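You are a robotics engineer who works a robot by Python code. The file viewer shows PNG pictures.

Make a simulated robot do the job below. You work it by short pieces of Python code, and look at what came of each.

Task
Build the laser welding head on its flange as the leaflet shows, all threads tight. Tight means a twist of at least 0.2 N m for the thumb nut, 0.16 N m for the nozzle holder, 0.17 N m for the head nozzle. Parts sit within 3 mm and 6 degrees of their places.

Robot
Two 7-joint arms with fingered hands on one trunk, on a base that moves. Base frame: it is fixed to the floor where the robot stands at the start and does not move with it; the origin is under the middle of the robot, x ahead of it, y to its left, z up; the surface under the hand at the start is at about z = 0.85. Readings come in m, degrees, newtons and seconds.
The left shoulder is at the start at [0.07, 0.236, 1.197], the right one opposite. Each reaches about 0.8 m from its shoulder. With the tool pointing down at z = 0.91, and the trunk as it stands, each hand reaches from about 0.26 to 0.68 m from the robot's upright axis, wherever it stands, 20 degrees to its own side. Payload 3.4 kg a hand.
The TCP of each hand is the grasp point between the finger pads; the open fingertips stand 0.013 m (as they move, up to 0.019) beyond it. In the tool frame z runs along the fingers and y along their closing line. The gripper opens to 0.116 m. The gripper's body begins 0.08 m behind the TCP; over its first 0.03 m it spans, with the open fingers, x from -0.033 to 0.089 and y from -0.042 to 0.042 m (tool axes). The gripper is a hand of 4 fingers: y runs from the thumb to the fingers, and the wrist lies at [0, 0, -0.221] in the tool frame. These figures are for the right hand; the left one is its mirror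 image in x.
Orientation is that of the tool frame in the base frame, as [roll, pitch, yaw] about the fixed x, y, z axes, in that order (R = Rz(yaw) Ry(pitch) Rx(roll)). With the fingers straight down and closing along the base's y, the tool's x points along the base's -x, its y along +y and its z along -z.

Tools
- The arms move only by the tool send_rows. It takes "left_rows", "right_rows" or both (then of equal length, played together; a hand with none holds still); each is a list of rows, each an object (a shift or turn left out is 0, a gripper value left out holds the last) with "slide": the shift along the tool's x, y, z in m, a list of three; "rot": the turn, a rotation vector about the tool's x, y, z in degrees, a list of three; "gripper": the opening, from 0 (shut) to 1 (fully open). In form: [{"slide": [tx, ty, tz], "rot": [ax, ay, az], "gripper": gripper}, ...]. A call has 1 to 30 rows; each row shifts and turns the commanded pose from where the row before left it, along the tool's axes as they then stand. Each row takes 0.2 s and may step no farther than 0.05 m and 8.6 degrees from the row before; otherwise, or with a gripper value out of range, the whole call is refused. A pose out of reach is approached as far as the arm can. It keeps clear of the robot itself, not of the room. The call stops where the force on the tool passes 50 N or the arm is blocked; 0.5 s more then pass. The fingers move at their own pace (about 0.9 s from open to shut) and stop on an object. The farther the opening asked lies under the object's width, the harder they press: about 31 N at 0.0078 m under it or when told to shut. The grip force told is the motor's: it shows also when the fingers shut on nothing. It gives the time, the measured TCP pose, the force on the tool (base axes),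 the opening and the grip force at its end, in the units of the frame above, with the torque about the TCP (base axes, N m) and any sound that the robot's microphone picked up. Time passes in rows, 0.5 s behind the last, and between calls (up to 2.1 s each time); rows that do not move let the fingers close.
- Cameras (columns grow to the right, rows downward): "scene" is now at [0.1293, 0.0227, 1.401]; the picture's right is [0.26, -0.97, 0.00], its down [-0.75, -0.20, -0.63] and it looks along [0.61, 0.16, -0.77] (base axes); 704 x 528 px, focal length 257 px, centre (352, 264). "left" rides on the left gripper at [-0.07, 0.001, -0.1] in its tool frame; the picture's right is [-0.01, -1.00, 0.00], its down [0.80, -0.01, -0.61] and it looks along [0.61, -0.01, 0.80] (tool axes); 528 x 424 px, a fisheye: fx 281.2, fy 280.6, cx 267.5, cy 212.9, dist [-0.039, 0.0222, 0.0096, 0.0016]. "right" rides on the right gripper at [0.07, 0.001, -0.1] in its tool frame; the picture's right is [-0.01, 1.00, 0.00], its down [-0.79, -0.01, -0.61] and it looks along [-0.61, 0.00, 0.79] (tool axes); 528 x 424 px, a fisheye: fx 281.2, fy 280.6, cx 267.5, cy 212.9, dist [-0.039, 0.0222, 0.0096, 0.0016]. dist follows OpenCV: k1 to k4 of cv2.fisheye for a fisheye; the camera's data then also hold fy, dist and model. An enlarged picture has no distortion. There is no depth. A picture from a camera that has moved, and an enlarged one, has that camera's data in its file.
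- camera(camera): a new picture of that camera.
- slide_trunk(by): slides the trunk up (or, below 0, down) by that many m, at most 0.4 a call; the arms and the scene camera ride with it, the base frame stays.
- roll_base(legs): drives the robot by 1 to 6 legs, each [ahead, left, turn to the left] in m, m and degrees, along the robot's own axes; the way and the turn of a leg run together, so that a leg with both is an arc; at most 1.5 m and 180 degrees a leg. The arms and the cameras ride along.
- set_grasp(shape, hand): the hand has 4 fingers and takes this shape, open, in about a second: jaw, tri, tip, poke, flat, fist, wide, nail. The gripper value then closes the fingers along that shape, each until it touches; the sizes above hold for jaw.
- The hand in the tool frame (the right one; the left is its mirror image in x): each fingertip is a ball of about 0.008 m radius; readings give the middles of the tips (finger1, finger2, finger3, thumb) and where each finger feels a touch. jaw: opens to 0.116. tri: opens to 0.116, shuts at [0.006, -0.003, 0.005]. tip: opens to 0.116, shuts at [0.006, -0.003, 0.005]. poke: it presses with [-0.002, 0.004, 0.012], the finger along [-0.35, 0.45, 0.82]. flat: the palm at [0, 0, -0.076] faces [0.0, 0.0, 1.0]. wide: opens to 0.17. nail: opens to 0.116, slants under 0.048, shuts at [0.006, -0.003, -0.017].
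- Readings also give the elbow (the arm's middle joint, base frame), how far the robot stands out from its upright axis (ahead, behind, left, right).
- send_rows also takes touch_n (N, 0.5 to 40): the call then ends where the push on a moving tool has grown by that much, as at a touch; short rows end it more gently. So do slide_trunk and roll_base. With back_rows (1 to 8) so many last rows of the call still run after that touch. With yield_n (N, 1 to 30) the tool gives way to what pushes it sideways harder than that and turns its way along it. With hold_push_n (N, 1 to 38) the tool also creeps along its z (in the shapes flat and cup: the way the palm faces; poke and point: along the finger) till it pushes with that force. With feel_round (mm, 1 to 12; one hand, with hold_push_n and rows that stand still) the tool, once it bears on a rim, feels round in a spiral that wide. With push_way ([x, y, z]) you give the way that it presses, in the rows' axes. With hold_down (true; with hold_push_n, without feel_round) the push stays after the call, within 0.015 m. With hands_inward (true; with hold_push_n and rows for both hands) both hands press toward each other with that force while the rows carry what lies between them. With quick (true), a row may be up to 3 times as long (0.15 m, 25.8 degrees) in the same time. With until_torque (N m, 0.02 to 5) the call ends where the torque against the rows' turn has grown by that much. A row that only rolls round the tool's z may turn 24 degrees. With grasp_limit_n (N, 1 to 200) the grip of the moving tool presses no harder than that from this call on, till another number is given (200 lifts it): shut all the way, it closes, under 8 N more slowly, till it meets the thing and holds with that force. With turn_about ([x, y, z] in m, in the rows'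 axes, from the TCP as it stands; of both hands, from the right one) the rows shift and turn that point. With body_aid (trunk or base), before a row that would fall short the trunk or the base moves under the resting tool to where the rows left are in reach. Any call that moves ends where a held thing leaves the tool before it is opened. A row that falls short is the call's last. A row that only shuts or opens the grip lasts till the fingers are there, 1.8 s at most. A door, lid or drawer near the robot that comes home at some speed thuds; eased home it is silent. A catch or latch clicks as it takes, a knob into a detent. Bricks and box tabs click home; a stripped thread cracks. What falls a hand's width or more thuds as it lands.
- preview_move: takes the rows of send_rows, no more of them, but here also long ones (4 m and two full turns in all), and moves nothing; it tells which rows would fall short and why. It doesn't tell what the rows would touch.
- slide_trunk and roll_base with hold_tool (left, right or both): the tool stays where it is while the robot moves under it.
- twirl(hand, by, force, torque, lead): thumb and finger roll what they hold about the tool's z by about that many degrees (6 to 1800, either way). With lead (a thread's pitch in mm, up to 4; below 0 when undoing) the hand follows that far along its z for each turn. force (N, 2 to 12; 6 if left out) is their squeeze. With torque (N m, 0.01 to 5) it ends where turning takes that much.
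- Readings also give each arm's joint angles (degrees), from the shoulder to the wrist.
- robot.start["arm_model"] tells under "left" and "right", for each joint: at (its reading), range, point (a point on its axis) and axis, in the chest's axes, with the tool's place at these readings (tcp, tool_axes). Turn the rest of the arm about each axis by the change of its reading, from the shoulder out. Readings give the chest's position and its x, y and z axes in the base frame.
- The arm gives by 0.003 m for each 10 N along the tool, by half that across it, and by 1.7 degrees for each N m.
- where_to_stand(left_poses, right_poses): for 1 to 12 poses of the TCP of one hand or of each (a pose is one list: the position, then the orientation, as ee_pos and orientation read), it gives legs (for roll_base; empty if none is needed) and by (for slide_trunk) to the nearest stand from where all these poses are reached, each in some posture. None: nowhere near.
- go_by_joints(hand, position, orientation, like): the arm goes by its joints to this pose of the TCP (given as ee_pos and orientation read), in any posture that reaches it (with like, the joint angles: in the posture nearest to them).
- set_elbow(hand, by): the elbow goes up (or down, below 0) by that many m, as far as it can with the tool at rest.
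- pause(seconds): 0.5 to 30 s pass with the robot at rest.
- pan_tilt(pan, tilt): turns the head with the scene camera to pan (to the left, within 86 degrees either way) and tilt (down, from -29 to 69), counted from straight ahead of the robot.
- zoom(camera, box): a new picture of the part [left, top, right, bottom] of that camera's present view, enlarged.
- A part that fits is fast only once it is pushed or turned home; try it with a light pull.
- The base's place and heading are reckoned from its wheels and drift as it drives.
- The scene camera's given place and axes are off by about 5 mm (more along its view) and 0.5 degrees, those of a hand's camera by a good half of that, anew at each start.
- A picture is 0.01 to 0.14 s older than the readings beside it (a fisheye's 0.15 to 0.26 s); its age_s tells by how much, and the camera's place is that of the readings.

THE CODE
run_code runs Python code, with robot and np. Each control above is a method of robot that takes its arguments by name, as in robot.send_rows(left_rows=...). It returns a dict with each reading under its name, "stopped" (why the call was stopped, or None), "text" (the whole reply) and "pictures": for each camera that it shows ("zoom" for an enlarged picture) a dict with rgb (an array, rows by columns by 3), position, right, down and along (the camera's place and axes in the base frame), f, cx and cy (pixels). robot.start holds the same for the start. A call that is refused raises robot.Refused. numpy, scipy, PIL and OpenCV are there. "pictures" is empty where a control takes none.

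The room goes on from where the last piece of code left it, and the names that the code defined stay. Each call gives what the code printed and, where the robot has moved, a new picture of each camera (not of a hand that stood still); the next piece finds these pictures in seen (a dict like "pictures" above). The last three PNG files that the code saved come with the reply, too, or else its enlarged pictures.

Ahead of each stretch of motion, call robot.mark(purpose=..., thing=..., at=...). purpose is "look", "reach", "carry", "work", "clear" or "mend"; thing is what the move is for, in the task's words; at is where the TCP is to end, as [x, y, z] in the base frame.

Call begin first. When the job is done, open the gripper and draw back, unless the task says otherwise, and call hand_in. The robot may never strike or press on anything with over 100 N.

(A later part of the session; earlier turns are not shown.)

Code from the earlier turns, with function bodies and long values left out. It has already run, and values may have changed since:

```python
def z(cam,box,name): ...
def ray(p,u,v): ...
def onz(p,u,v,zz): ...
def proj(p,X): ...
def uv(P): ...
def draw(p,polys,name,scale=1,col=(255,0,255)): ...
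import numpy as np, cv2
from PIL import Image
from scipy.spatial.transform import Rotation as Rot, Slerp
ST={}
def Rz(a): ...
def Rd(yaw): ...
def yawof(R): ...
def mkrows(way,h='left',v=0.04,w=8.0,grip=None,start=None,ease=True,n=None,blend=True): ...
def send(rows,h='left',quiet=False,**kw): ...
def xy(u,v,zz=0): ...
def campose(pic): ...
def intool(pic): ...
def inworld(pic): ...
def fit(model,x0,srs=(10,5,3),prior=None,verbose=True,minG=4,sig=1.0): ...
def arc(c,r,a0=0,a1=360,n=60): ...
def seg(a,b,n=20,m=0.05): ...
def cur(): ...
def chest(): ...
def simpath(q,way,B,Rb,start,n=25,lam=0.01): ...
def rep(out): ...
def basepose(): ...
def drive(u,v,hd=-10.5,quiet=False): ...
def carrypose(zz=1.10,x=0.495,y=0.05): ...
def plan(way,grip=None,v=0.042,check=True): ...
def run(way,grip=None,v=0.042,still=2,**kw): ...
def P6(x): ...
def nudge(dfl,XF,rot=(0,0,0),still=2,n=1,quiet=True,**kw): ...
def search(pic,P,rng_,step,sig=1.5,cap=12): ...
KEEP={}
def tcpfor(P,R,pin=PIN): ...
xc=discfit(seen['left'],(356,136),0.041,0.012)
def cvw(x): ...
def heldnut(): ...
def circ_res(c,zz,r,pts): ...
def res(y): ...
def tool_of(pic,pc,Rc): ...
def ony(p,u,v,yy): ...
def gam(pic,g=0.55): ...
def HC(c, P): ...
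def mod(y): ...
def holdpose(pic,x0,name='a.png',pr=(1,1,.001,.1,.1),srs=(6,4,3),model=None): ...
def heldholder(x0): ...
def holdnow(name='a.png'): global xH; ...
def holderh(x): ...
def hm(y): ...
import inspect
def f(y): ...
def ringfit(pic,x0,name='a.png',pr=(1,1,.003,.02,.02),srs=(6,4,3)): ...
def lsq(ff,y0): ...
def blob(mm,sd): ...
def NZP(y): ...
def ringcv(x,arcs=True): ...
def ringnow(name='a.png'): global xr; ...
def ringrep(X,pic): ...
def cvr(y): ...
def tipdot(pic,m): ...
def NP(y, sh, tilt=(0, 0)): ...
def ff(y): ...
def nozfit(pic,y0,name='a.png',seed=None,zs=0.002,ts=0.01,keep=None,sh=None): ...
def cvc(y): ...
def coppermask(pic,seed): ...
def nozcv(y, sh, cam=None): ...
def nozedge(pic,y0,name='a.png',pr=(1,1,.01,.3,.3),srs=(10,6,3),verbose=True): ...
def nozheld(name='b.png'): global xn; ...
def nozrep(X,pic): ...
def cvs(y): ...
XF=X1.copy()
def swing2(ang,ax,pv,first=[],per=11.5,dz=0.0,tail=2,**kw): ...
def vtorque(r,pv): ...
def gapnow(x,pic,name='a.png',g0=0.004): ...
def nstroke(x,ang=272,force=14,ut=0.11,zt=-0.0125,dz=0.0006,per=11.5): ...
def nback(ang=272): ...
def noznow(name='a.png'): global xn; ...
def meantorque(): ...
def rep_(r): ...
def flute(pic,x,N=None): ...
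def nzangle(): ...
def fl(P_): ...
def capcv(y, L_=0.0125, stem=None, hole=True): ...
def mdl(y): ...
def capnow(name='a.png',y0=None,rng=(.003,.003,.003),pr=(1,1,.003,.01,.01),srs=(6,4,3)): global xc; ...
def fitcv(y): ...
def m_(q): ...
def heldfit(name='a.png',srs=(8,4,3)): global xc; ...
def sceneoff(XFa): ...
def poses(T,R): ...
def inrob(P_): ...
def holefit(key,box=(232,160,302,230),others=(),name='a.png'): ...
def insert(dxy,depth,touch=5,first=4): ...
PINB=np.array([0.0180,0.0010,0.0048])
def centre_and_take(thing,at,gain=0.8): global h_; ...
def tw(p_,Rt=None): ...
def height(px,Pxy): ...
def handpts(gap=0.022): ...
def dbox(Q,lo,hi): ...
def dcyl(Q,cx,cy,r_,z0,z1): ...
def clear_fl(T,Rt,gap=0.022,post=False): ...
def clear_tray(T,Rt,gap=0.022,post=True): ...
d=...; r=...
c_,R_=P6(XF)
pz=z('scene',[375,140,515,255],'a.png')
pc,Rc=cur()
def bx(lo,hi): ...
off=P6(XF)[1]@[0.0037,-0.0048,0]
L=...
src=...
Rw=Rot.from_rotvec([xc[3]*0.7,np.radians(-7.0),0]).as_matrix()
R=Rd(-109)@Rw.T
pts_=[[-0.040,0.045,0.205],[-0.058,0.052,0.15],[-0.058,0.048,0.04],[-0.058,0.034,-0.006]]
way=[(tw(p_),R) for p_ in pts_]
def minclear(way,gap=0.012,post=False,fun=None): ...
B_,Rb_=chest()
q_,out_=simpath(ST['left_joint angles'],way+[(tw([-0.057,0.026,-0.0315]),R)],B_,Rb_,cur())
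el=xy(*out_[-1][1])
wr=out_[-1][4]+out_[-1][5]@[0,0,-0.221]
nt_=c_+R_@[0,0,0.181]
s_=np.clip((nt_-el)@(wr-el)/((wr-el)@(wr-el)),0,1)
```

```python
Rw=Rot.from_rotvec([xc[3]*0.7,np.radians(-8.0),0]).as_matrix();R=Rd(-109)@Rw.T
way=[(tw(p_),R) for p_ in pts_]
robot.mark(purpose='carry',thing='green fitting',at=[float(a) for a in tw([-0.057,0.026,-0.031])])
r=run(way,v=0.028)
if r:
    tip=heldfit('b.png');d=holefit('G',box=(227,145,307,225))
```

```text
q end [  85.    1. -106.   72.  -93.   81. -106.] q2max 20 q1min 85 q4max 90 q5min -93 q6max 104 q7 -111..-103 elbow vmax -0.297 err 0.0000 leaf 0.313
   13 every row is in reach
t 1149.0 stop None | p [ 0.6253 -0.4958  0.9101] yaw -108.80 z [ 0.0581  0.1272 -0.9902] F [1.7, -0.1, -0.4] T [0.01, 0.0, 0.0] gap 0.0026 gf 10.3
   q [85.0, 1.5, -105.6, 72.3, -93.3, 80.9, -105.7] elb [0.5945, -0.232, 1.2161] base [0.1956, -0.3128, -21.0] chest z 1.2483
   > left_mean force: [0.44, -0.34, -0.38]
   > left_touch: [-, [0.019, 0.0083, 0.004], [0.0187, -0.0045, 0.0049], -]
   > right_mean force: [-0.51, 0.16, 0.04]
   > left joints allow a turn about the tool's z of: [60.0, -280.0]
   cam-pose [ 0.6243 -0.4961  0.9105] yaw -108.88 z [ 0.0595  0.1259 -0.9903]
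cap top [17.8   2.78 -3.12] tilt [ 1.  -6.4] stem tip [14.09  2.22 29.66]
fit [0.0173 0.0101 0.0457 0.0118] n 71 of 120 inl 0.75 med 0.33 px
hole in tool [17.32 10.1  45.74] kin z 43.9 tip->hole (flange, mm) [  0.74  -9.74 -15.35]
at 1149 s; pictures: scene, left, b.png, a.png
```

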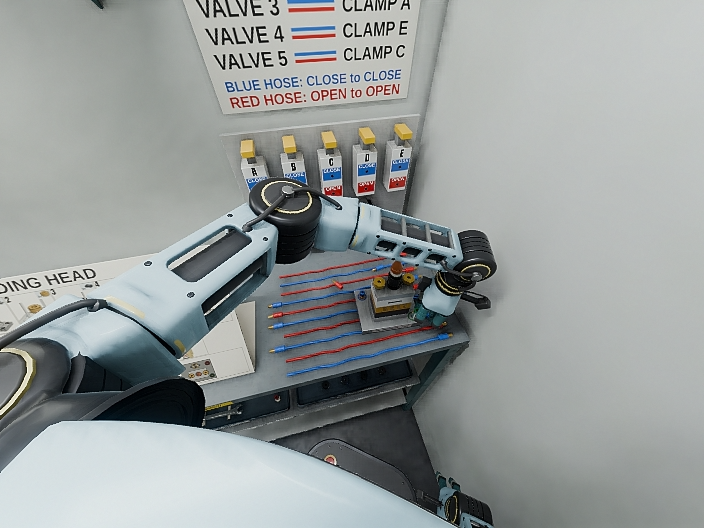

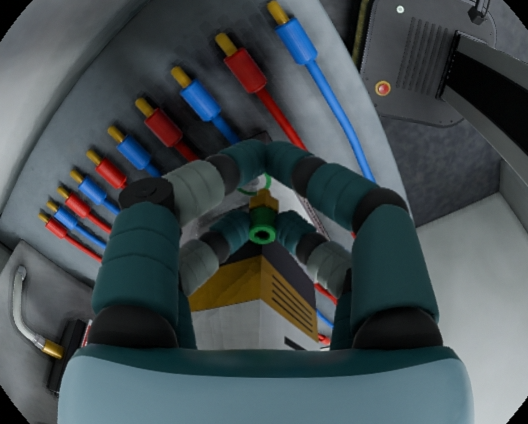

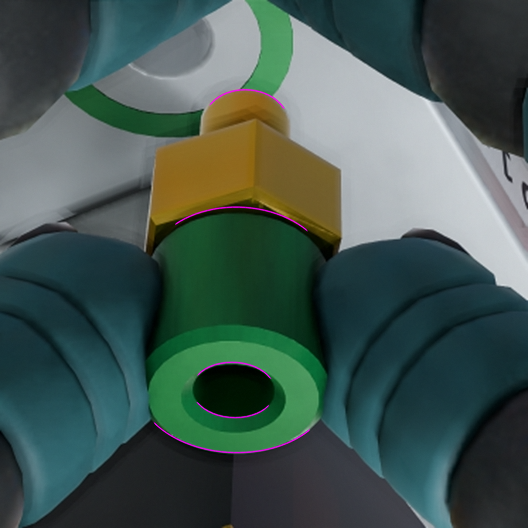

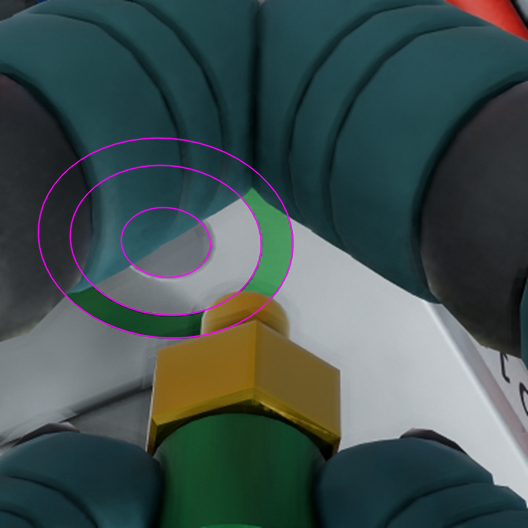

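```python
r=nudge([d[0]*0.5,d[1]*0.85,d[2]+0.0045],XF,n=4,touch_n=4,quiet=False)
tip=heldfit('b.png');d=holefit('G',box=(227,145,307,225))
```

```text
t 1150.4 stop None | p [ 0.6333 -0.494   0.8993] yaw -108.80 z [ 0.0581  0.1272 -0.9902] F [0.3, 0.3, -0.2] T [-0.03, 0.0, 0.03] gap 0.0026 gf 9.7
   q [83.8, 1.4, -106.3, 70.2, -93.8, 79.7, -107.5] elb [0.5906, -0.2315, 1.2109] base [0.1956, -0.3128, -21.0] chest z 1.2483
   > left_mean force: [0.2, 0.36, -0.08]
   > left_touch: [-, [0.0191, 0.0071, 0.004], [0.0196, -0.0054, 0.0035], -]
   > right_mean force: [-0.25, 0.05, 0.16]
   > left joints allow a turn about the tool's z of: [60.0, -280.0]
cap top [17.84  2.77 -3.09] tilt [ 0.8 -6.6] stem tip [14.06  2.28 29.69]
fit [0.0143 0.0025 0.0323 0.    ] n 80 of 120 inl 0.82 med 0.26 px
hole in tool [14.34  2.48 32.27] kin z 33.4 tip->hole (flange, mm) [ 0.44 -0.51 -2.52]
at 1150 s; pictures: scene, left, b.png, a.png
```

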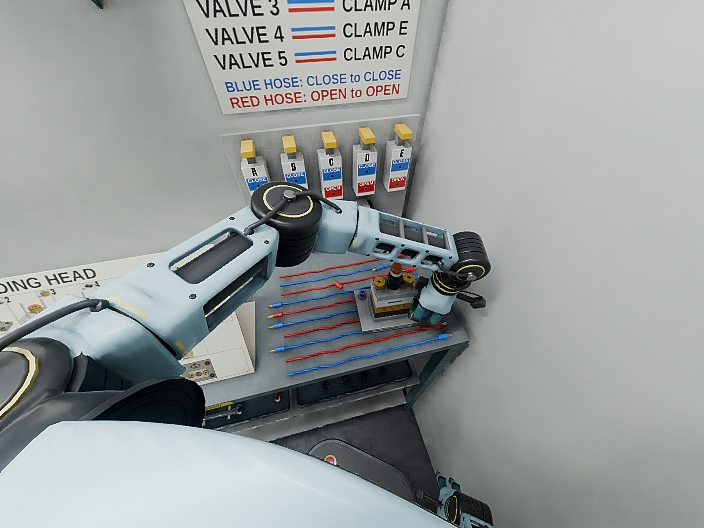

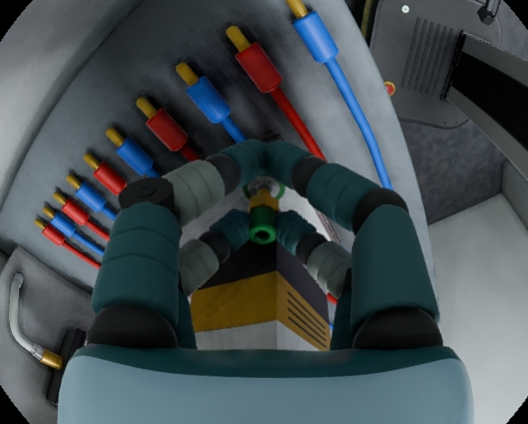

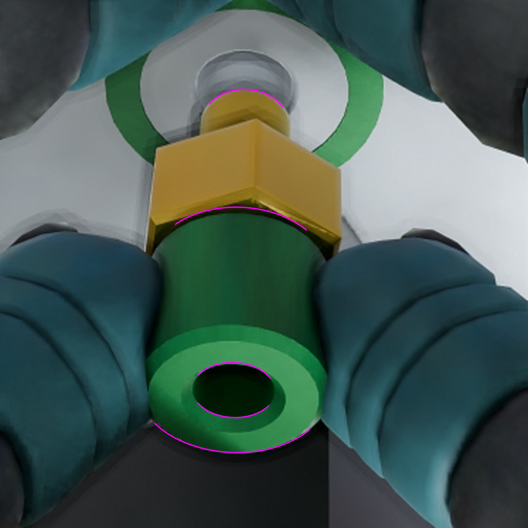

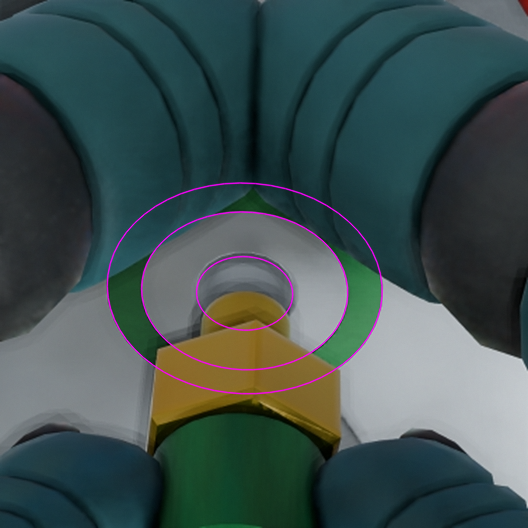

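```python
r=insert([0.0003,-0.0004],0.011,touch=4.5)
tip=heldfit('b.png');d=holefit('G',box=(227,155,307,235))
```

```text
t 1152.6 stop None | p [ 0.6338 -0.4946  0.8897] yaw -108.80 z [ 0.0581  0.1272 -0.9902] F [-0.5, -0.6, 0.1] T [0.0, 0.0, -0.04] gap 0.0026 gf 9.7
   q [82.6, 0.8, -106.9, 68.9, -94.5, 78.7, -107.8] elb [0.5879, -0.2318, 1.2053] base [0.1956, -0.3128, -21.0] chest z 1.2483
   > left_mean force: [0.2, 0.0, -0.58]
   > left_touch: [-, [0.0189, 0.0084, 0.0047], [0.0185, -0.0044, 0.0042], -]
   > right_mean force: [-0.07, -0.23, -0.48]
   > left joints allow a turn about the tool's z of: [60.0, -280.0]
cap top [17.76  2.8  -3.14] tilt [ 1.2 -6.2] stem tip [14.21  2.11 29.67]
fit [0.0152 0.002  0.0203 0.0005] n 96 of 120 inl 0.91 med 0.24 px
hole in tool [15.19  1.96 20.29] kin z 21.6 tip->hole (flange, mm) [-0.14  0.4   9.42]
at 1153 s; pictures: scene, left, b.png, a.png
```

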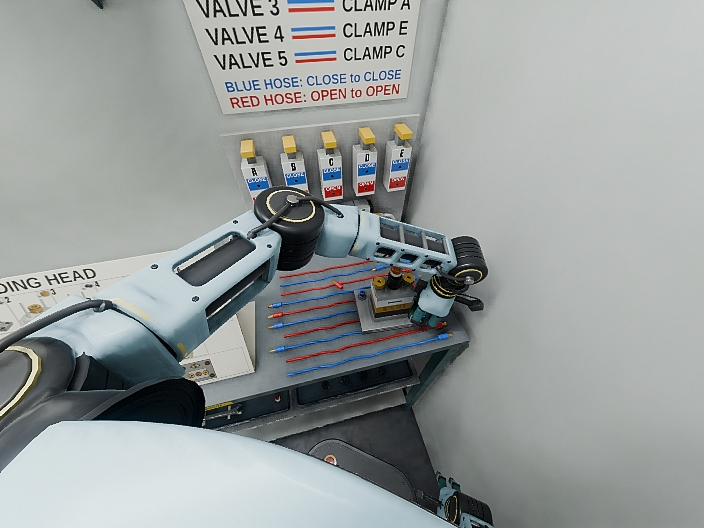

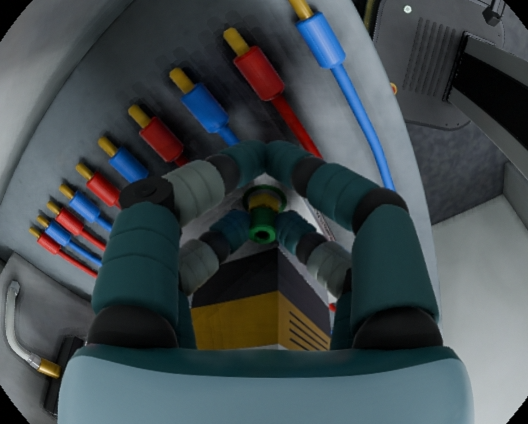

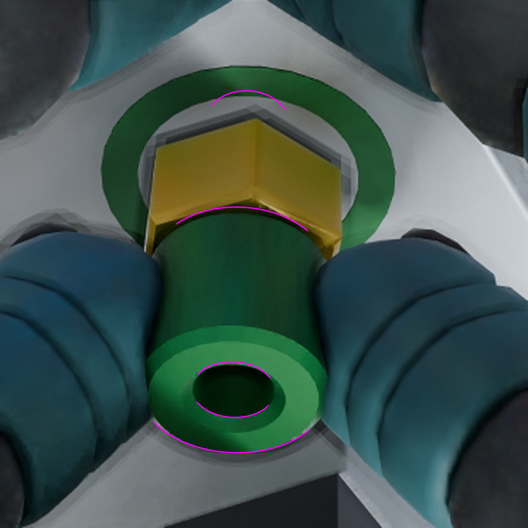

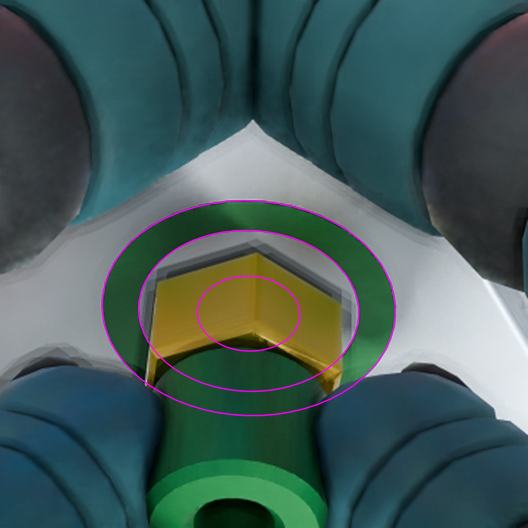

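```python
robot.mark(purpose='work',thing='green fitting',at=(np.array(ST['left_ee_pos'])-[0,0,0.003]).tolist())
pc,Rc=cur();dn=Rc.T@[0,0,-1.]
rows=[{'gripper':0.0}]+[{'slide':(dn*0.0013).tolist()}]*5+[{},{}]
r=send(rows,touch_n=12,grasp_limit_n=18)
tip=heldfit('b.png');d=holefit('G',box=(227,160,307,240))
if 'snap' in r['text']:
    up=(r.get('left_mean force') or r['left_force'])[2]*0.00055+0.0022
    r=send([{'slide':(-dn*up/4).tolist()}]*4+[{},{}])
    tip=heldfit('b.png');d=holefit('G',box=(227,160,307,240))
```

```text
t 1154.4 stop None | p [ 0.6336 -0.4939  0.8851] yaw -108.80 z [ 0.0619  0.1332 -0.9892] F [-2.8, 2.4, 10.0] T [0.18, -0.05, 0.07] gap 0.0029 gf 18.2
   q [82.1, 0.1, -107.2, 67.4, -94.6, 78.6, -108.3] elb [0.5895, -0.235, 1.2026] base [0.1956, -0.3128, -21.0] chest z 1.2494
   > left_mean force: [-2.14, 2.28, 9.99]
   > left_touch: [-, [0.0192, 0.0084, 0.0037], [0.0185, -0.0049, 0.0043], -]
   > right_mean force: [0.14, 0.18, -0.17]
   > left joints allow a turn about the tool's z of: [60.0, -280.0]
   > heard: snap
cap top [18.87  2.55 -2.2 ] tilt [ 1.7 -6.5] stem tip [15.13  1.54 30.57]
fit [ 0.0158  0.002   0.0171 -0.0002] n 88 of 120 inl 0.89 med 0.28 px
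hole in tool [15.77  2.04 17.11] kin z 17.5 tip->hole (flange, mm) [-1.28  0.4  13.42]
t 1155.7 stop None | p [ 0.6335 -0.4956  0.888 ] yaw -108.80 z [ 0.058   0.1218 -0.9909] F [-2.6, 0.7, -6.1] T [-0.14, 0.06, 0.04] gap 0.0032 gf 17.8
   q [82.5, 1.0, -106.9, 68.9, -94.4, 78.6, -107.9] elb [0.5935, -0.2319, 1.2032] base [0.1956, -0.3128, -21.0] chest z 1.2478
   > left_mean force: [-2.39, 0.71, -5.76]
   > left_touch: [-, [0.0187, 0.0074, 0.0044], [0.0187, -0.0047, 0.0039], -]
   > right_mean force: [-0.19, -0.28, -0.22]
   > left joints allow a turn about the tool's z of: [60.0, -280.0]
cap top [20.13  2.35 -0.18] tilt [ 1.4 -5. ] stem tip [17.23  1.57 32.69]
fit [0.0154 0.0019 0.0193 0.0228] n 93 of 120 inl 0.91 med 0.24 px
hole in tool [15.41  1.91 19.34] kin z 19.8 tip->hole (flange, mm) [-3.2   1.61 12.99]
at 1156 s; pictures: scene, b.png, a.png
```

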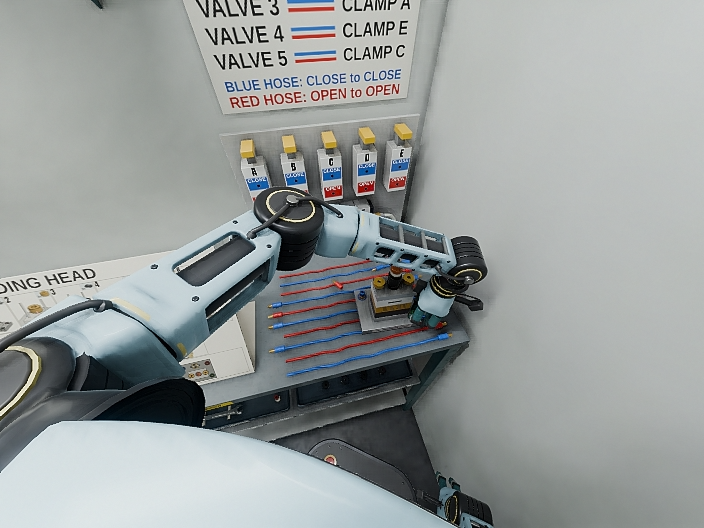

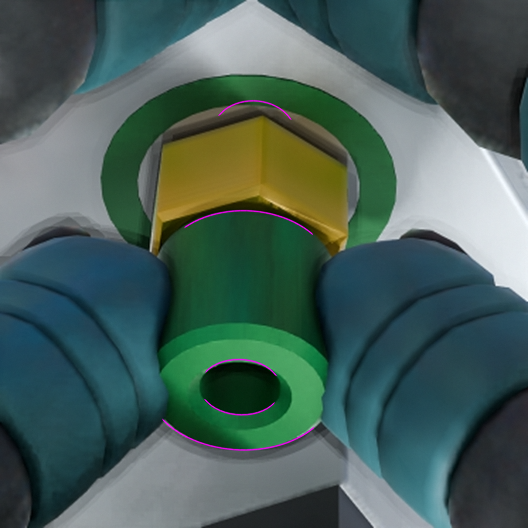

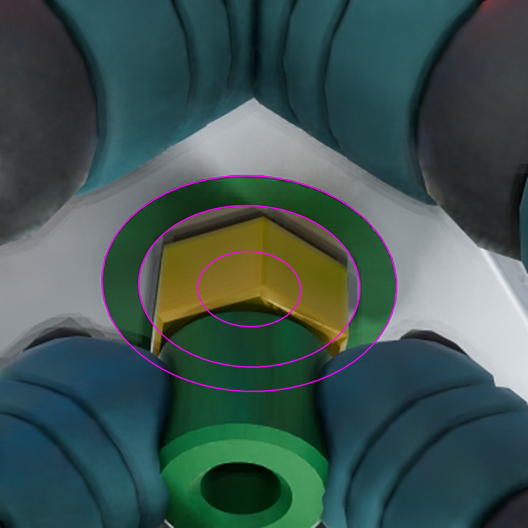

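```python
tip=np.array([0.0142,0.0021,0.0297])
cp=carrypose(1.135,0.45,0.08)
robot.mark(purpose='clear',thing='green fitting',at=[float(a) for a in cp])
way=[(tw([-0.058,0.028,-0.012]),R),(tw([-0.059,0.046,0.03]),R),(tw([-0.058,0.054,0.13]),R),(tw([-0.045,0.055,0.19]),Rd(-105)),(cp,Rd(-70))]
print(minclear(way,0.024))
r=send([{'gripper':0.21},{}],quiet=True,grasp_limit_n=10)
r=run(way,v=0.040,still=1)
w=inworld(KEEP['greenhover'])
Image.fromarray(KEEP['greenhover']['rgb'][60:330,0:380]).resize((1140,810),Image.BICUBIC).save('a.png')
ps=robot.camera(camera='scene')['pictures']['scene'];q=proj(ps,c_+[0,0,0.05])[0]
pz=z('scene',[int(q[0]-56),int(q[1]-46),int(q[0]+56),int(q[1]+38)],'b.png')
```

```text
{'stack': '5(sidebox)', 'nuts': '6(sidebox)', 'nozzle': '32(sidebox)', 'plate': '6(nail)', 'redfit': '36(prox)', 'hoses': '8(nail)', 'wall': '17(camera)', 'panel': '178(prox)'}
  q end [105.  30. -89.  98. -76.  97. -70.] q2max 30 q1min 83 q4max 98 q5min -94 q6max 97 q7 -108..-70 elbow vmax -0.254 err 0.0000 leaf 0.294
   13 every row is in reach
t 1161.6 stop None | p [ 0.6412 -0.3999  1.139 ] yaw -69.90 z [ 0.  0. -1.] F [-0.2, 0.8, 0.9] T [0.01, 0.03, 0.02] gap 0.0241 gf 0.1
   q [104.6, 29.7, -87.6, 97.8, -76.1, 97.5, -69.8] elb [0.6131, -0.0997, 1.3135] base [0.1956, -0.3128, -21.0] chest z 1.2501
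   > left joints allow a turn about the tool's z of: [100.0, -270.0]
   cam-pose [ 0.6415 -0.4009  1.139 ] yaw -70.05 z [ 0.0011 -0.0037 -1.    ]
at 1162 s; pictures: scene, left, a.png, b.png
```

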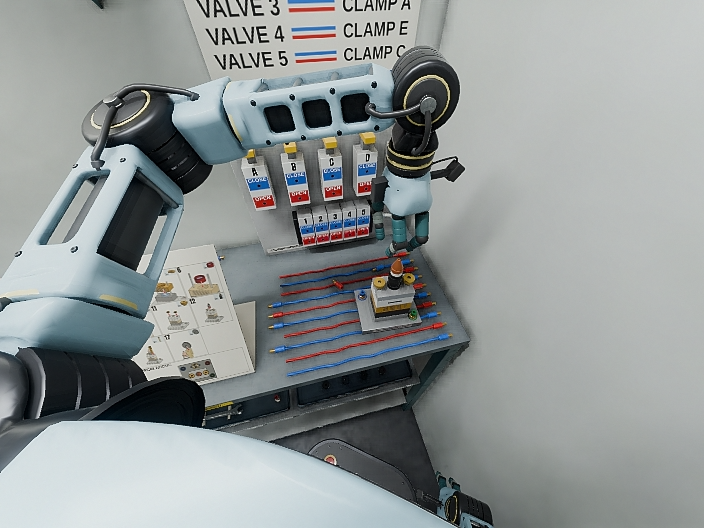

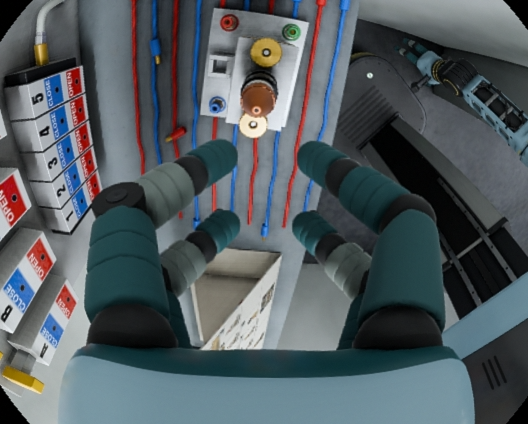

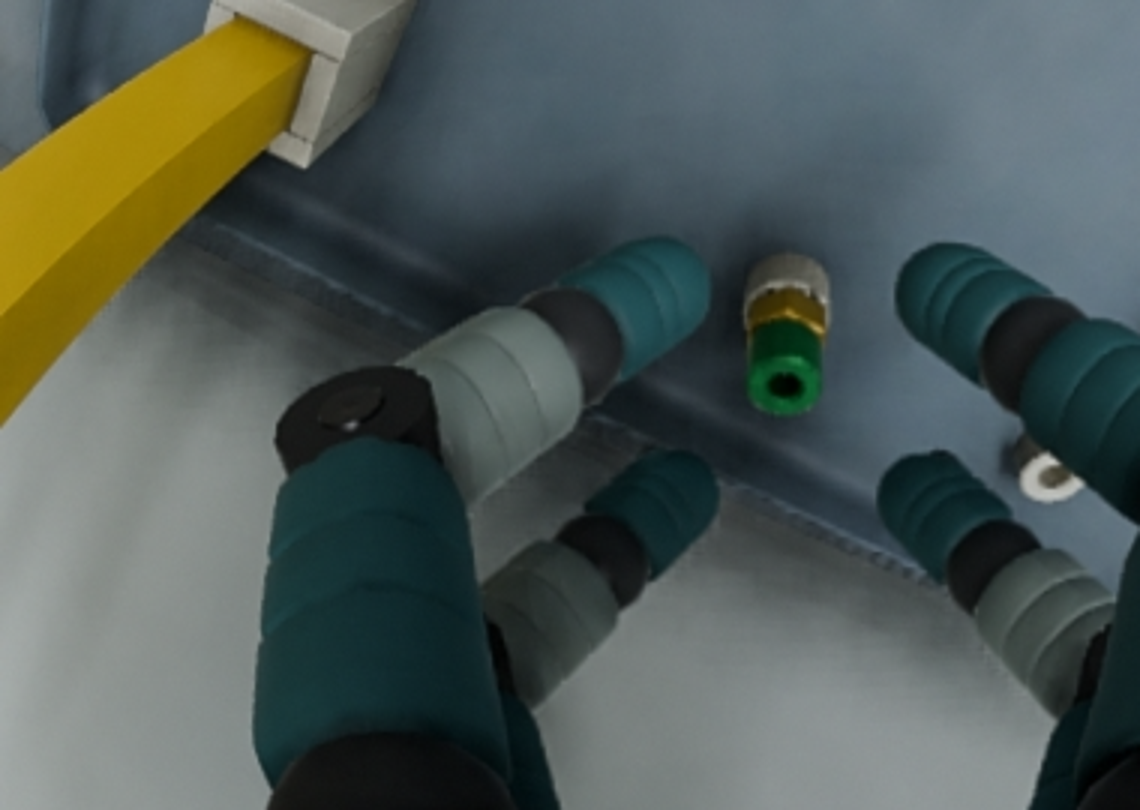

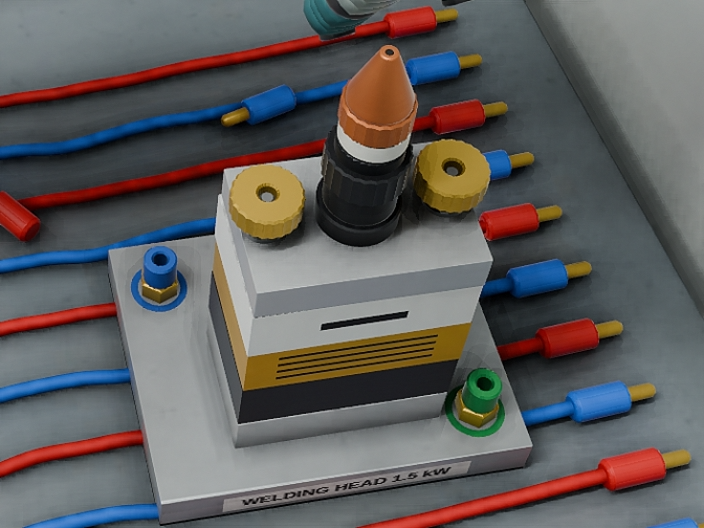

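```python
w=inworld(KEEP['greenhover'])
print('bench edge',[uv(onz(w,x_/3,y_/3+60,0.85))[:2] for x_,y_ in [(180,232),(420,352),(590,425),(900,578)]])
w2=inworld(KEEP['poststand'])
print('stand foot',[uv(onz(w2,*px,0.854))[:2] for px in [(280,157),(438,263)]])
for zz in (0.880,0.882,0.884): print(zz,'stand top',[uv(onz(w2,*px,zz))[:2] for px in [(164,177),(367,303),(341,437)]])
def simstand(u_,v_,hd,way,start_rel=(0.45,0.08,1.135),yaw0=-60):
    Pb=xy(u_,v_,0);Pn_,hn=basepose();B0,Rb0=chest();Rd_=Rz(hd-hn);B1=Pb+Rd_@(B0-Pn_);Rb1=Rd_@Rb0
    p0,R0_=cur();st=(Pb+Rd_@(p0-Pn_),Rd_@R0_)
    q,out=simpath(ST['left_joint angles'],way,B1,Rb1,st);rep(out)
PO=xy(0.7505,0.601,0.984)
R=Rd(195);T=tcpfor(PO,R,PINB)
for st_ in [(0.125,0.12,-10.5),(0.125,0.145,-10.5),(0.125,0.12,-18)]:
    for ys in [(-60,30,120,195),(-90,-130,-150,-165)]:
        way=[(xy(0.55,0.33,1.13),Rd(ys[1])),(xy(0.62,0.50,1.11),Rd(ys[2])),(T+xy(-0.04,-0.01,.075),Rd(ys[3])),(T,R)]
        print(st_,ys,end=' ');simstand(*st_,way)
print(clear_tray(T,R,0.030,False))
```

```text
bench edge [array([0.783 , 0.6663]), array([0.7082, 0.6683]), array([0.6597, 0.6668]), array([0.5537, 0.6735])]
stand foot [array([0.7647, 0.5777]), array([0.7372, 0.5787])]
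0.88 stand top [array([0.7671, 0.5796]), array([0.7384, 0.5807]), array([0.7392, 0.6088])]
0.882 stand top [array([0.7659, 0.5786]), array([0.7377, 0.5797]), array([0.7385, 0.6073])]
0.884 stand top [array([0.7647, 0.5775]), array([0.737 , 0.5787]), array([0.7377, 0.6059])]
(0.125, 0.12, -10.5) (-60, 30, 120, 195)   q end [ 79.  90. -88.  58. -86.  83.  83.] q2max 112 q1min 79 q4max 134 q5min -90 q6max 110 q7 -66..89 elbow vmax 0.575 err 0.0000 leaf 0.032
(0.125, 0.12, -10.5) (-90, -130, -150, -165)   q end [  83.   90.  -92.   58.  -86.   83. -172.] q2max 112 q1min 83 q4max 134 q5min -91 q6max 112 q7 -172..-73 elbow vmax 0.573 err 0.0010 leaf 0.037
(0.125, 0.145, -10.5) (-60, 30, 120, 195)   q end [ 82.  91. -90.  64. -86.  83.  88.] q2max 110 q1min 82 q4max 134 q5min -91 q6max 109 q7 -66..94 elbow vmax 0.598 err 0.0000 leaf 0.032
(0.125, 0.145, -10.5) (-90, -130, -150, -165)   q end [  86.   91.  -94.   64.  -86.   83. -172.] q2max 110 q1min 86 q4max 134 q5min -91 q6max 111 q7 -172..-73 elbow vmax 0.596 err 0.0009 leaf 0.037
(0.125, 0.12, -18) (-60, 30, 120, 195)   q end [ 77. 102. -89.  60. -81.  81.  80.] q2max 127 q1min 77 q4max 139 q5min -86 q6max 113 q7 -66..86 elbow vmax 0.555 err 0.0000 leaf 0.042
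(0.125, 0.12, -18) (-90, -130, -150, -165)   q end [  96.  102. -102.   60.  -88.   84. -172.] q2max 125 q1min 87 q4max 139 q5min -90 q6max 115 q7 -172..-72 elbow vmax 0.554 err 0.0013 leaf 0.041
{'lwall': '9(prox)', 'rim': '107(nail)', 'back': '56(wrist)', 'floor': '119(nail)'}
at 1162 s; pictures: none, as the robot has not moved
```

```python
robot.mark(purpose='reach',thing='post',at=[float(a) for a in T])
r=drive(0.125,0.135)
ps=robot.camera(camera='scene')['pictures']['scene'];q=proj(ps,xy(0.75,0.597,0.94))[0];print(q)
pz=z('scene',[int(q[0]-56),int(q[1]-42),int(q[0]+56),int(q[1]+42)],'a.png')
pl=robot.camera(camera='left')['pictures']['left'];q=proj(inworld(pl),xy(0.75,0.597,0.94))[0];print(q)
```

```text
base [0.1324 0.144 ] -11.0 stop None t 1164.9 []
[160.4115 255.7953]
[134.807  325.8777]
at 1165 s; pictures: scene, right, left, a.png
```

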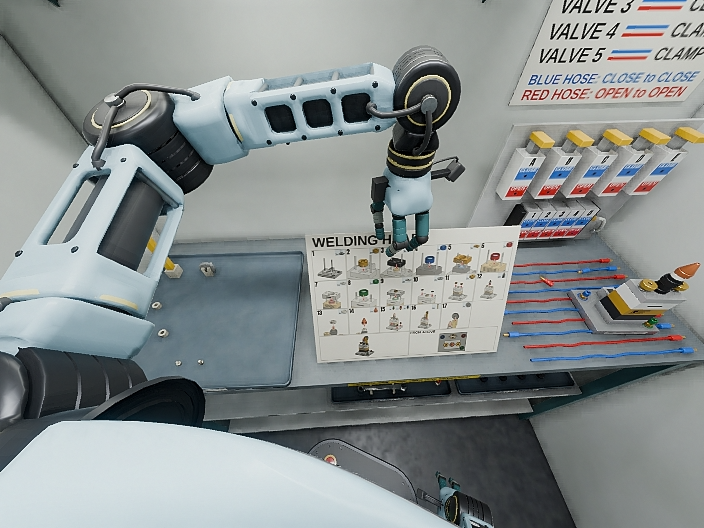

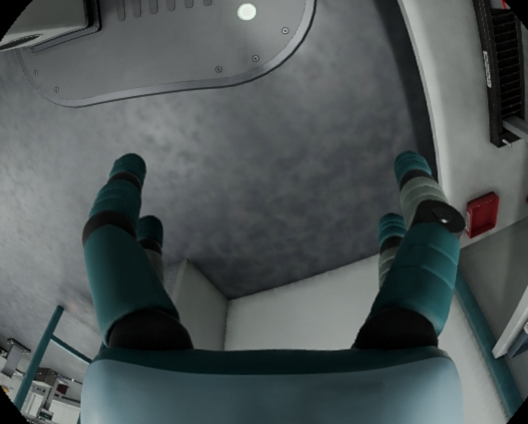

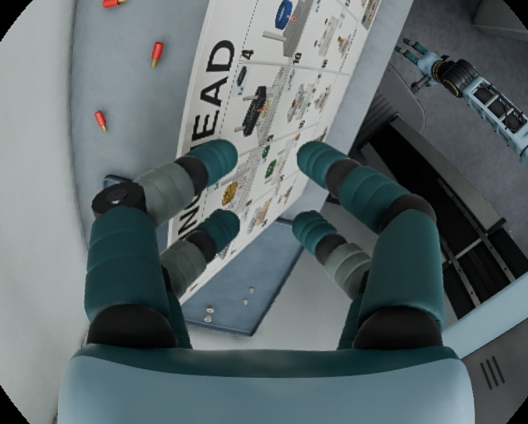

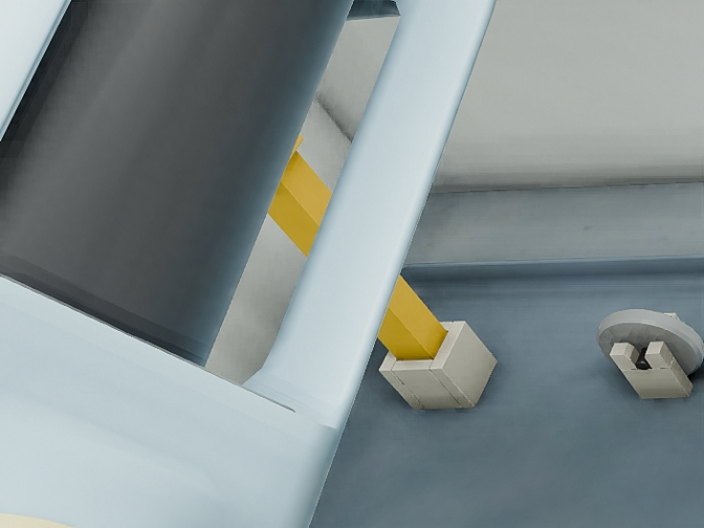

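```python
b_=[onz(pz,*px,0.854) for px in [(414,408),(473,407),(497,362)]];cen=(b_[0]+b_[2])/2;print(uv(cen))
PO=np.array([cen[0],cen[1],0.984])+xy(0.001,-0.005,0)
R=Rd(195);T=tcpfor(PO,R,PINB)
way=[(xy(0.56,0.17,1.135),Rd(10)),(xy(0.57,0.33,1.12),Rd(90)),(xy(0.62,0.48,1.06),Rd(165)),(T+xy(-0.052,-0.012,.002),R)]
print(minclear(way,0.026,True,clear_tray))
B_,Rb_=chest();q_,out_=simpath(ST['left_joint angles'],way,B_,Rb_,cur());rep(out_)
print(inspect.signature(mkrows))
rows=mkrows(way,v=0.042,grip=0.235,start=cur());print(len(rows),max(np.linalg.norm(a['rot']) for a in rows))
```

```text
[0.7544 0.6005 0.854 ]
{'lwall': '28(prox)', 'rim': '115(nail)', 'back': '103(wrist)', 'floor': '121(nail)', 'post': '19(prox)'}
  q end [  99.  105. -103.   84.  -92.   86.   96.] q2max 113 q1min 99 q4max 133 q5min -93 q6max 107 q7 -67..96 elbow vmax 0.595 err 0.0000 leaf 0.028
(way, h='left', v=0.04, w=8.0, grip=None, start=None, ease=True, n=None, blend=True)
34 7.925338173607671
at 1165 s; pictures: none, as the robot has not moved
```

```python
rows=mkrows(way,v=0.042,w=11.5,grip=0.235,start=cur());print(len(rows),robot.preview_move(left_rows=rows)['text'].split('\n')[0])
r=send(rows+[{},{}],quick=True)
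pl=robot.camera(camera='left')['pictures']['left'];KEEP['posthover']=pl
hh=z('left',[165,150,365,350],'a.png')
```

```text
25 every row is in reach
t 1171.1 stop None | p [0.5103 0.7425 0.9921] yaw -165.10 z [ 0.0009 -0.0034 -1.    ] F [0.5, -0.5, 0.1] T [-0.01, 0.01, 0.01] gap 0.0268 gf 0.0
   q [103.1, 105.0, -105.4, 84.3, -93.0, 86.8, 95.7] elb [0.2151, 0.6659, 1.2326] base [0.0906, 0.1734, -11.0] chest z 1.2509
   > left_mean force: [0.27, 0.21, -0.2]
   > right_mean force: [0.21, 0.36, 0.14]
   > left joints allow a turn about the tool's z of: [260.0, -70.0]
at 1171 s; pictures: scene, left, a.png
```

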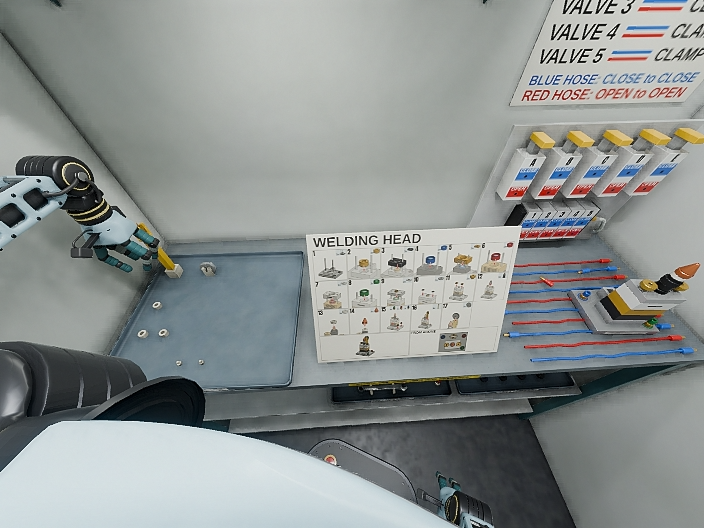

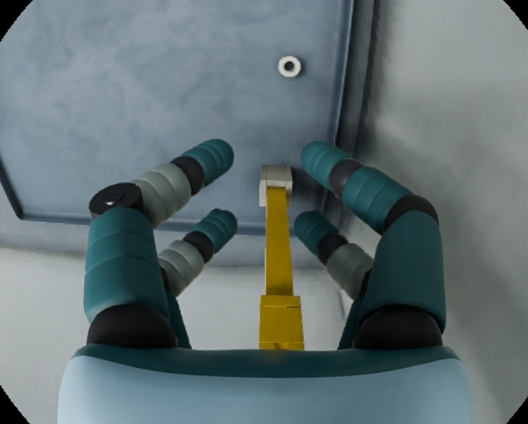

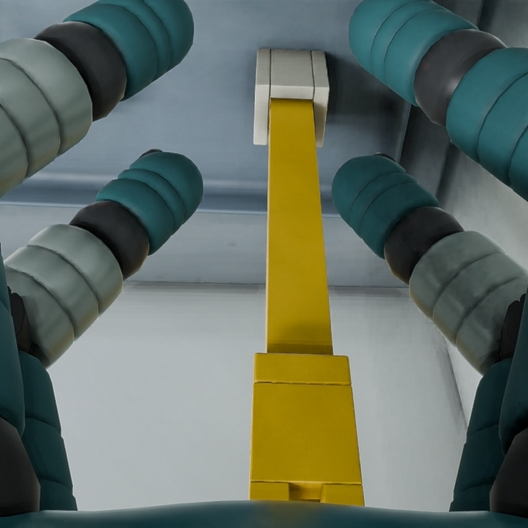

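```python
t=intool(hh);pc,Rc=campose(hh);zf=pc[2]-0.854
a_,b_=onz(t,257,49,zf),onz(t,325,51,zf);print('stand front foot',a_,b_,np.linalg.norm(a_-b_))
xf=(a_[0]+b_[0])/2
def onxp(px,x_): o,dd=ray(t,*px);return o+dd*(x_-o[0])/dd[0]
print('stand top front',onxp((255,82),xf),onxp((327,85),xf))
xs=xf+0.006
print('shaft front edges',[np.round(onxp(p_,xs)*1000,1) for p_ in [(271,99),(313,100),(268,352),(333,353)]])
for dx in (0.011,0.012):
    xk=xf+0.014-dx
    print(dx,'fork front',[np.round((onxp(p_,xk)-[0,0,zf])*1000,1) for p_ in [(255,353),(348,355),(254,383),(351,386),(289,483),(322,484)]])
ps_=KEEP['post_s'];pz=z('scene',[125,210,185,255],'b.png')
Image.fromarray(ps_['rgb'][40:200,50:240]).resize((950,800),Image.BICUBIC).save('a.png')
```

```text
stand front foot [0.0547 0.0065 0.1377] [ 0.0553 -0.0218  0.1377] 0.028272015609606488
stand top front [0.055  0.0067 0.1114] [ 0.055  -0.0208  0.1097]
shaft front edges [array([ 61. ,   0.5, 108.9]), array([ 61. , -15.7, 108.5]), array([61. ,  0.7, -6.2]), array([ 61. , -15.1,  -6.3])]
0.011 fork front [array([  58. ,    3.8, -146.3]), array([  58. ,  -18.2, -146.7]), array([  58. ,    3.8, -154.3]), array([  58. ,  -18.1, -154.9]), array([  58. ,   -3.7, -176.7]), array([  58. ,  -10.3, -176.9])]
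0.012 fork front [array([  57. ,    3.7, -147. ]), array([  57. ,  -18.1, -147.4]), array([  57. ,    3.8, -155. ]), array([  57. ,  -18. , -155.5]), array([  57. ,   -3.7, -177.2]), array([  57. ,  -10.2, -177.4])]
at 1171 s; pictures: b.png, a.png
```

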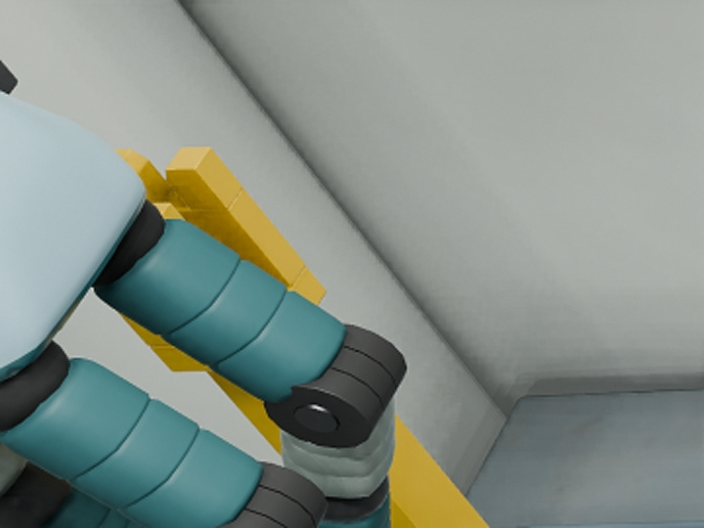

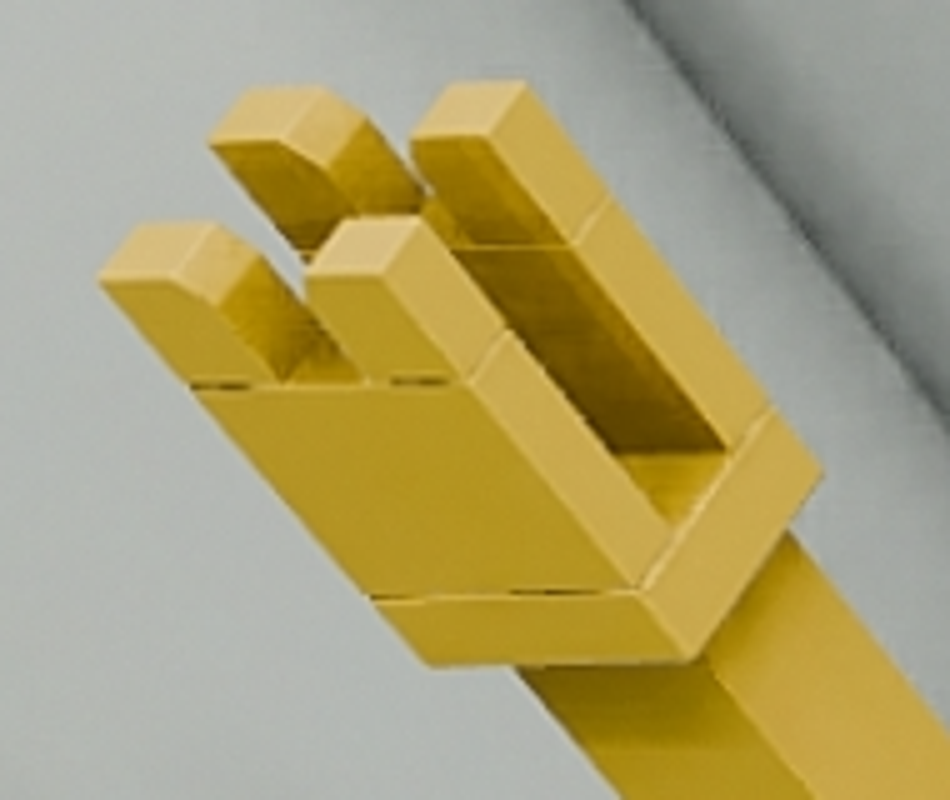

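```python
PCB=np.array([0.0185,0.0012])
rows=[{'slide':[0.010,-0.004,0.001],'rot':[0,0,0.5]},{'slide':[0.012,-0.0035,0.001],'rot':[0,0,0.5]},{'slide':[0.012,-0.0011,0.001]},{'slide':[0.010,-0.0003,0]},{'slide':[0.006,-0.0002,0]},{},{}]
r=send(rows,touch_n=3)
def postcv(y,which='all'):
    # y: point on the axis at the fork's underside (tool frame), rotation vector
    Rw=Rot.from_rotvec(y[3:6]).as_matrix();L=[]
    for sg in (1,-1): L+=[seg([-0.008,sg*0.008,0.035],[-0.008,sg*0.008,0.115],40),seg([-0.011,sg*0.011,-0.001],[-0.011,sg*0.011,-0.028],20)]
    L+=[seg([-0.011,-0.010,0],[-0.011,0.010,0],16),seg([-0.011,-0.010,-0.008],[-0.011,0.010,-0.008],16)]
    return [P_@Rw.T+y[:3] for P_ in L]
hh=z('left',[150,110,385,345],'a.png');t=intool(hh);pc,Rc=campose(hh);zf=pc[2]-0.854
y0=np.array([0.0185,0.001,zf-0.1465,0,0,0]);y0[:3]+=search(t,np.concatenate(postcv(y0)),(.005,.005,0.001),(.0003,.0003,.001))
xp=fit(lambda y:[(t,P_) for P_ in postcv(y)],y0,srs=(5,4,3),minG=1,prior=[1,1,.001,.01,.01,.05]);draw(t,postcv(xp),'a.png');print(np.round(xp[:3]*1000,1),np.degrees(xp[3:]))
```

```text
t 1173.7 stop None | p [0.5571 0.7622 0.9885] yaw -166.20 z [-0.0017 -0.0004 -1.    ] F [-0.7, 0.5, 0.2] T [-0.05, 0.01, -0.01] gap 0.0268 gf 0.1
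   q [101.0, 92.7, -107.6, 67.3, -88.1, 83.8, 89.5] elb [0.2748, 0.6586, 1.2444] base [0.0906, 0.1734, -11.0] chest z 1.2509
   > left_mean force: [-0.28, 0.16, 0.03]
   > right_mean force: [0.11, 0.06, 0.0]
   > left joints allow a turn about the tool's z of: [260.0, -80.0]
fit [ 0.0181 -0.0022 -0.0126 -0.0002  0.0269  0.0286] n 158 of 152 inl 0.89 med 0.20 px
[ 18.1  -2.2 -12.5] [-0.0118  1.5417  1.6382]
at 1174 s; pictures: scene, left, a.png
```

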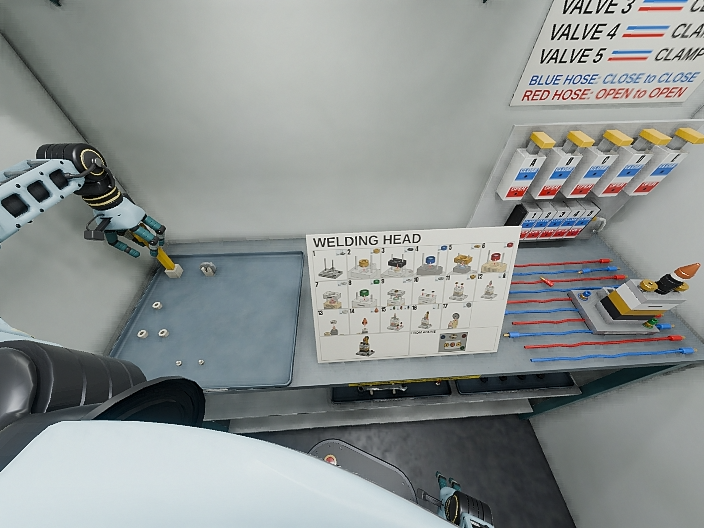

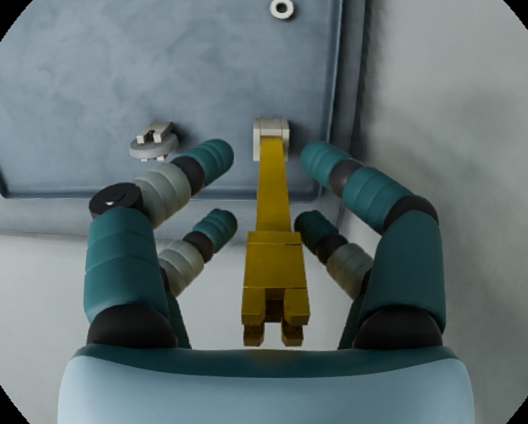

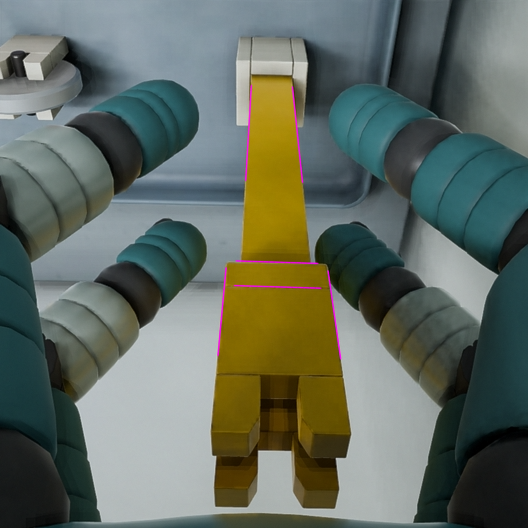

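```python
KEEP['wheel4']=z('left',[115,105,195,185],'c.png')
r=send([{'slide':[0.0003,-0.0029,0.0003],'rot':[0,0,0.8]},{},{'gripper':0.0},{},{}],turn_about=[0.019,0,0],grasp_limit_n=16)
def postcv(y):
    Rw=Rot.from_rotvec(y[3:6]).as_matrix();L=[]
    for sg in (1,-1): L+=[seg([-0.008,sg*0.008,0.026],[-0.008,sg*0.008,0.058],24),seg([-0.011,sg*0.011,-0.012],[-0.011,sg*0.011,-0.038],20)]
    L+=[seg([-0.011,-0.010,0],[-0.011,0.010,0],16),seg([-0.011,-0.010,-0.008],[-0.011,0.010,-0.008],16)]
    return [P_@Rw.T+y[:3] for P_ in L]
hh=z('left',[150,110,385,345],'a.png');t=intool(hh)
y0=np.array([0.0183,0.001,-0.0128,0,0.02,0]);y0[:3]+=search(t,np.concatenate(postcv(y0)),(.002,.003,0.001),(.0003,.0003,.001))
xp=fit(lambda y:[(t,P_) for P_ in postcv(y)],y0,srs=(5,4,3),minG=1,prior=[1,1,.001,.01,.01,.05]);draw(t,postcv(xp),'a.png');print(np.round(xp[:3]*1000,1),np.degrees(xp[3:]))
```

```text
t 1176.5 stop None | p [0.5562 0.7651 0.9875] yaw -166.70 z [-0.0055  0.0005 -1.    ] F [0.8, -1.2, -0.8] T [0.02, -0.02, -0.01] gap 0.0018 gf 15.7
   q [100.8, 92.5, -107.6, 66.5, -87.9, 83.7, 88.3] elb [0.2748, 0.6586, 1.2444] base [0.0906, 0.1734, -11.0] chest z 1.2509
   > left_mean force: [0.11, -0.07, -0.22]
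   > left_touch: [-, [0.0186, 0.0084, 0.0051], [0.0192, -0.0085, 0.0038], -]
   > right_mean force: [0.02, -0.17, -0.07]
   > left joints allow a turn about the tool's z of: [260.0, -80.0]
fit [ 0.0174  0.0009 -0.0126 -0.0047  0.049  -0.0038] n 126 of 120 inl 0.84 med 0.23 px
[ 17.4   0.9 -12.6] [-0.2674  2.8077 -0.2177]
at 1176 s; pictures: scene, left, c.png, a.png
```

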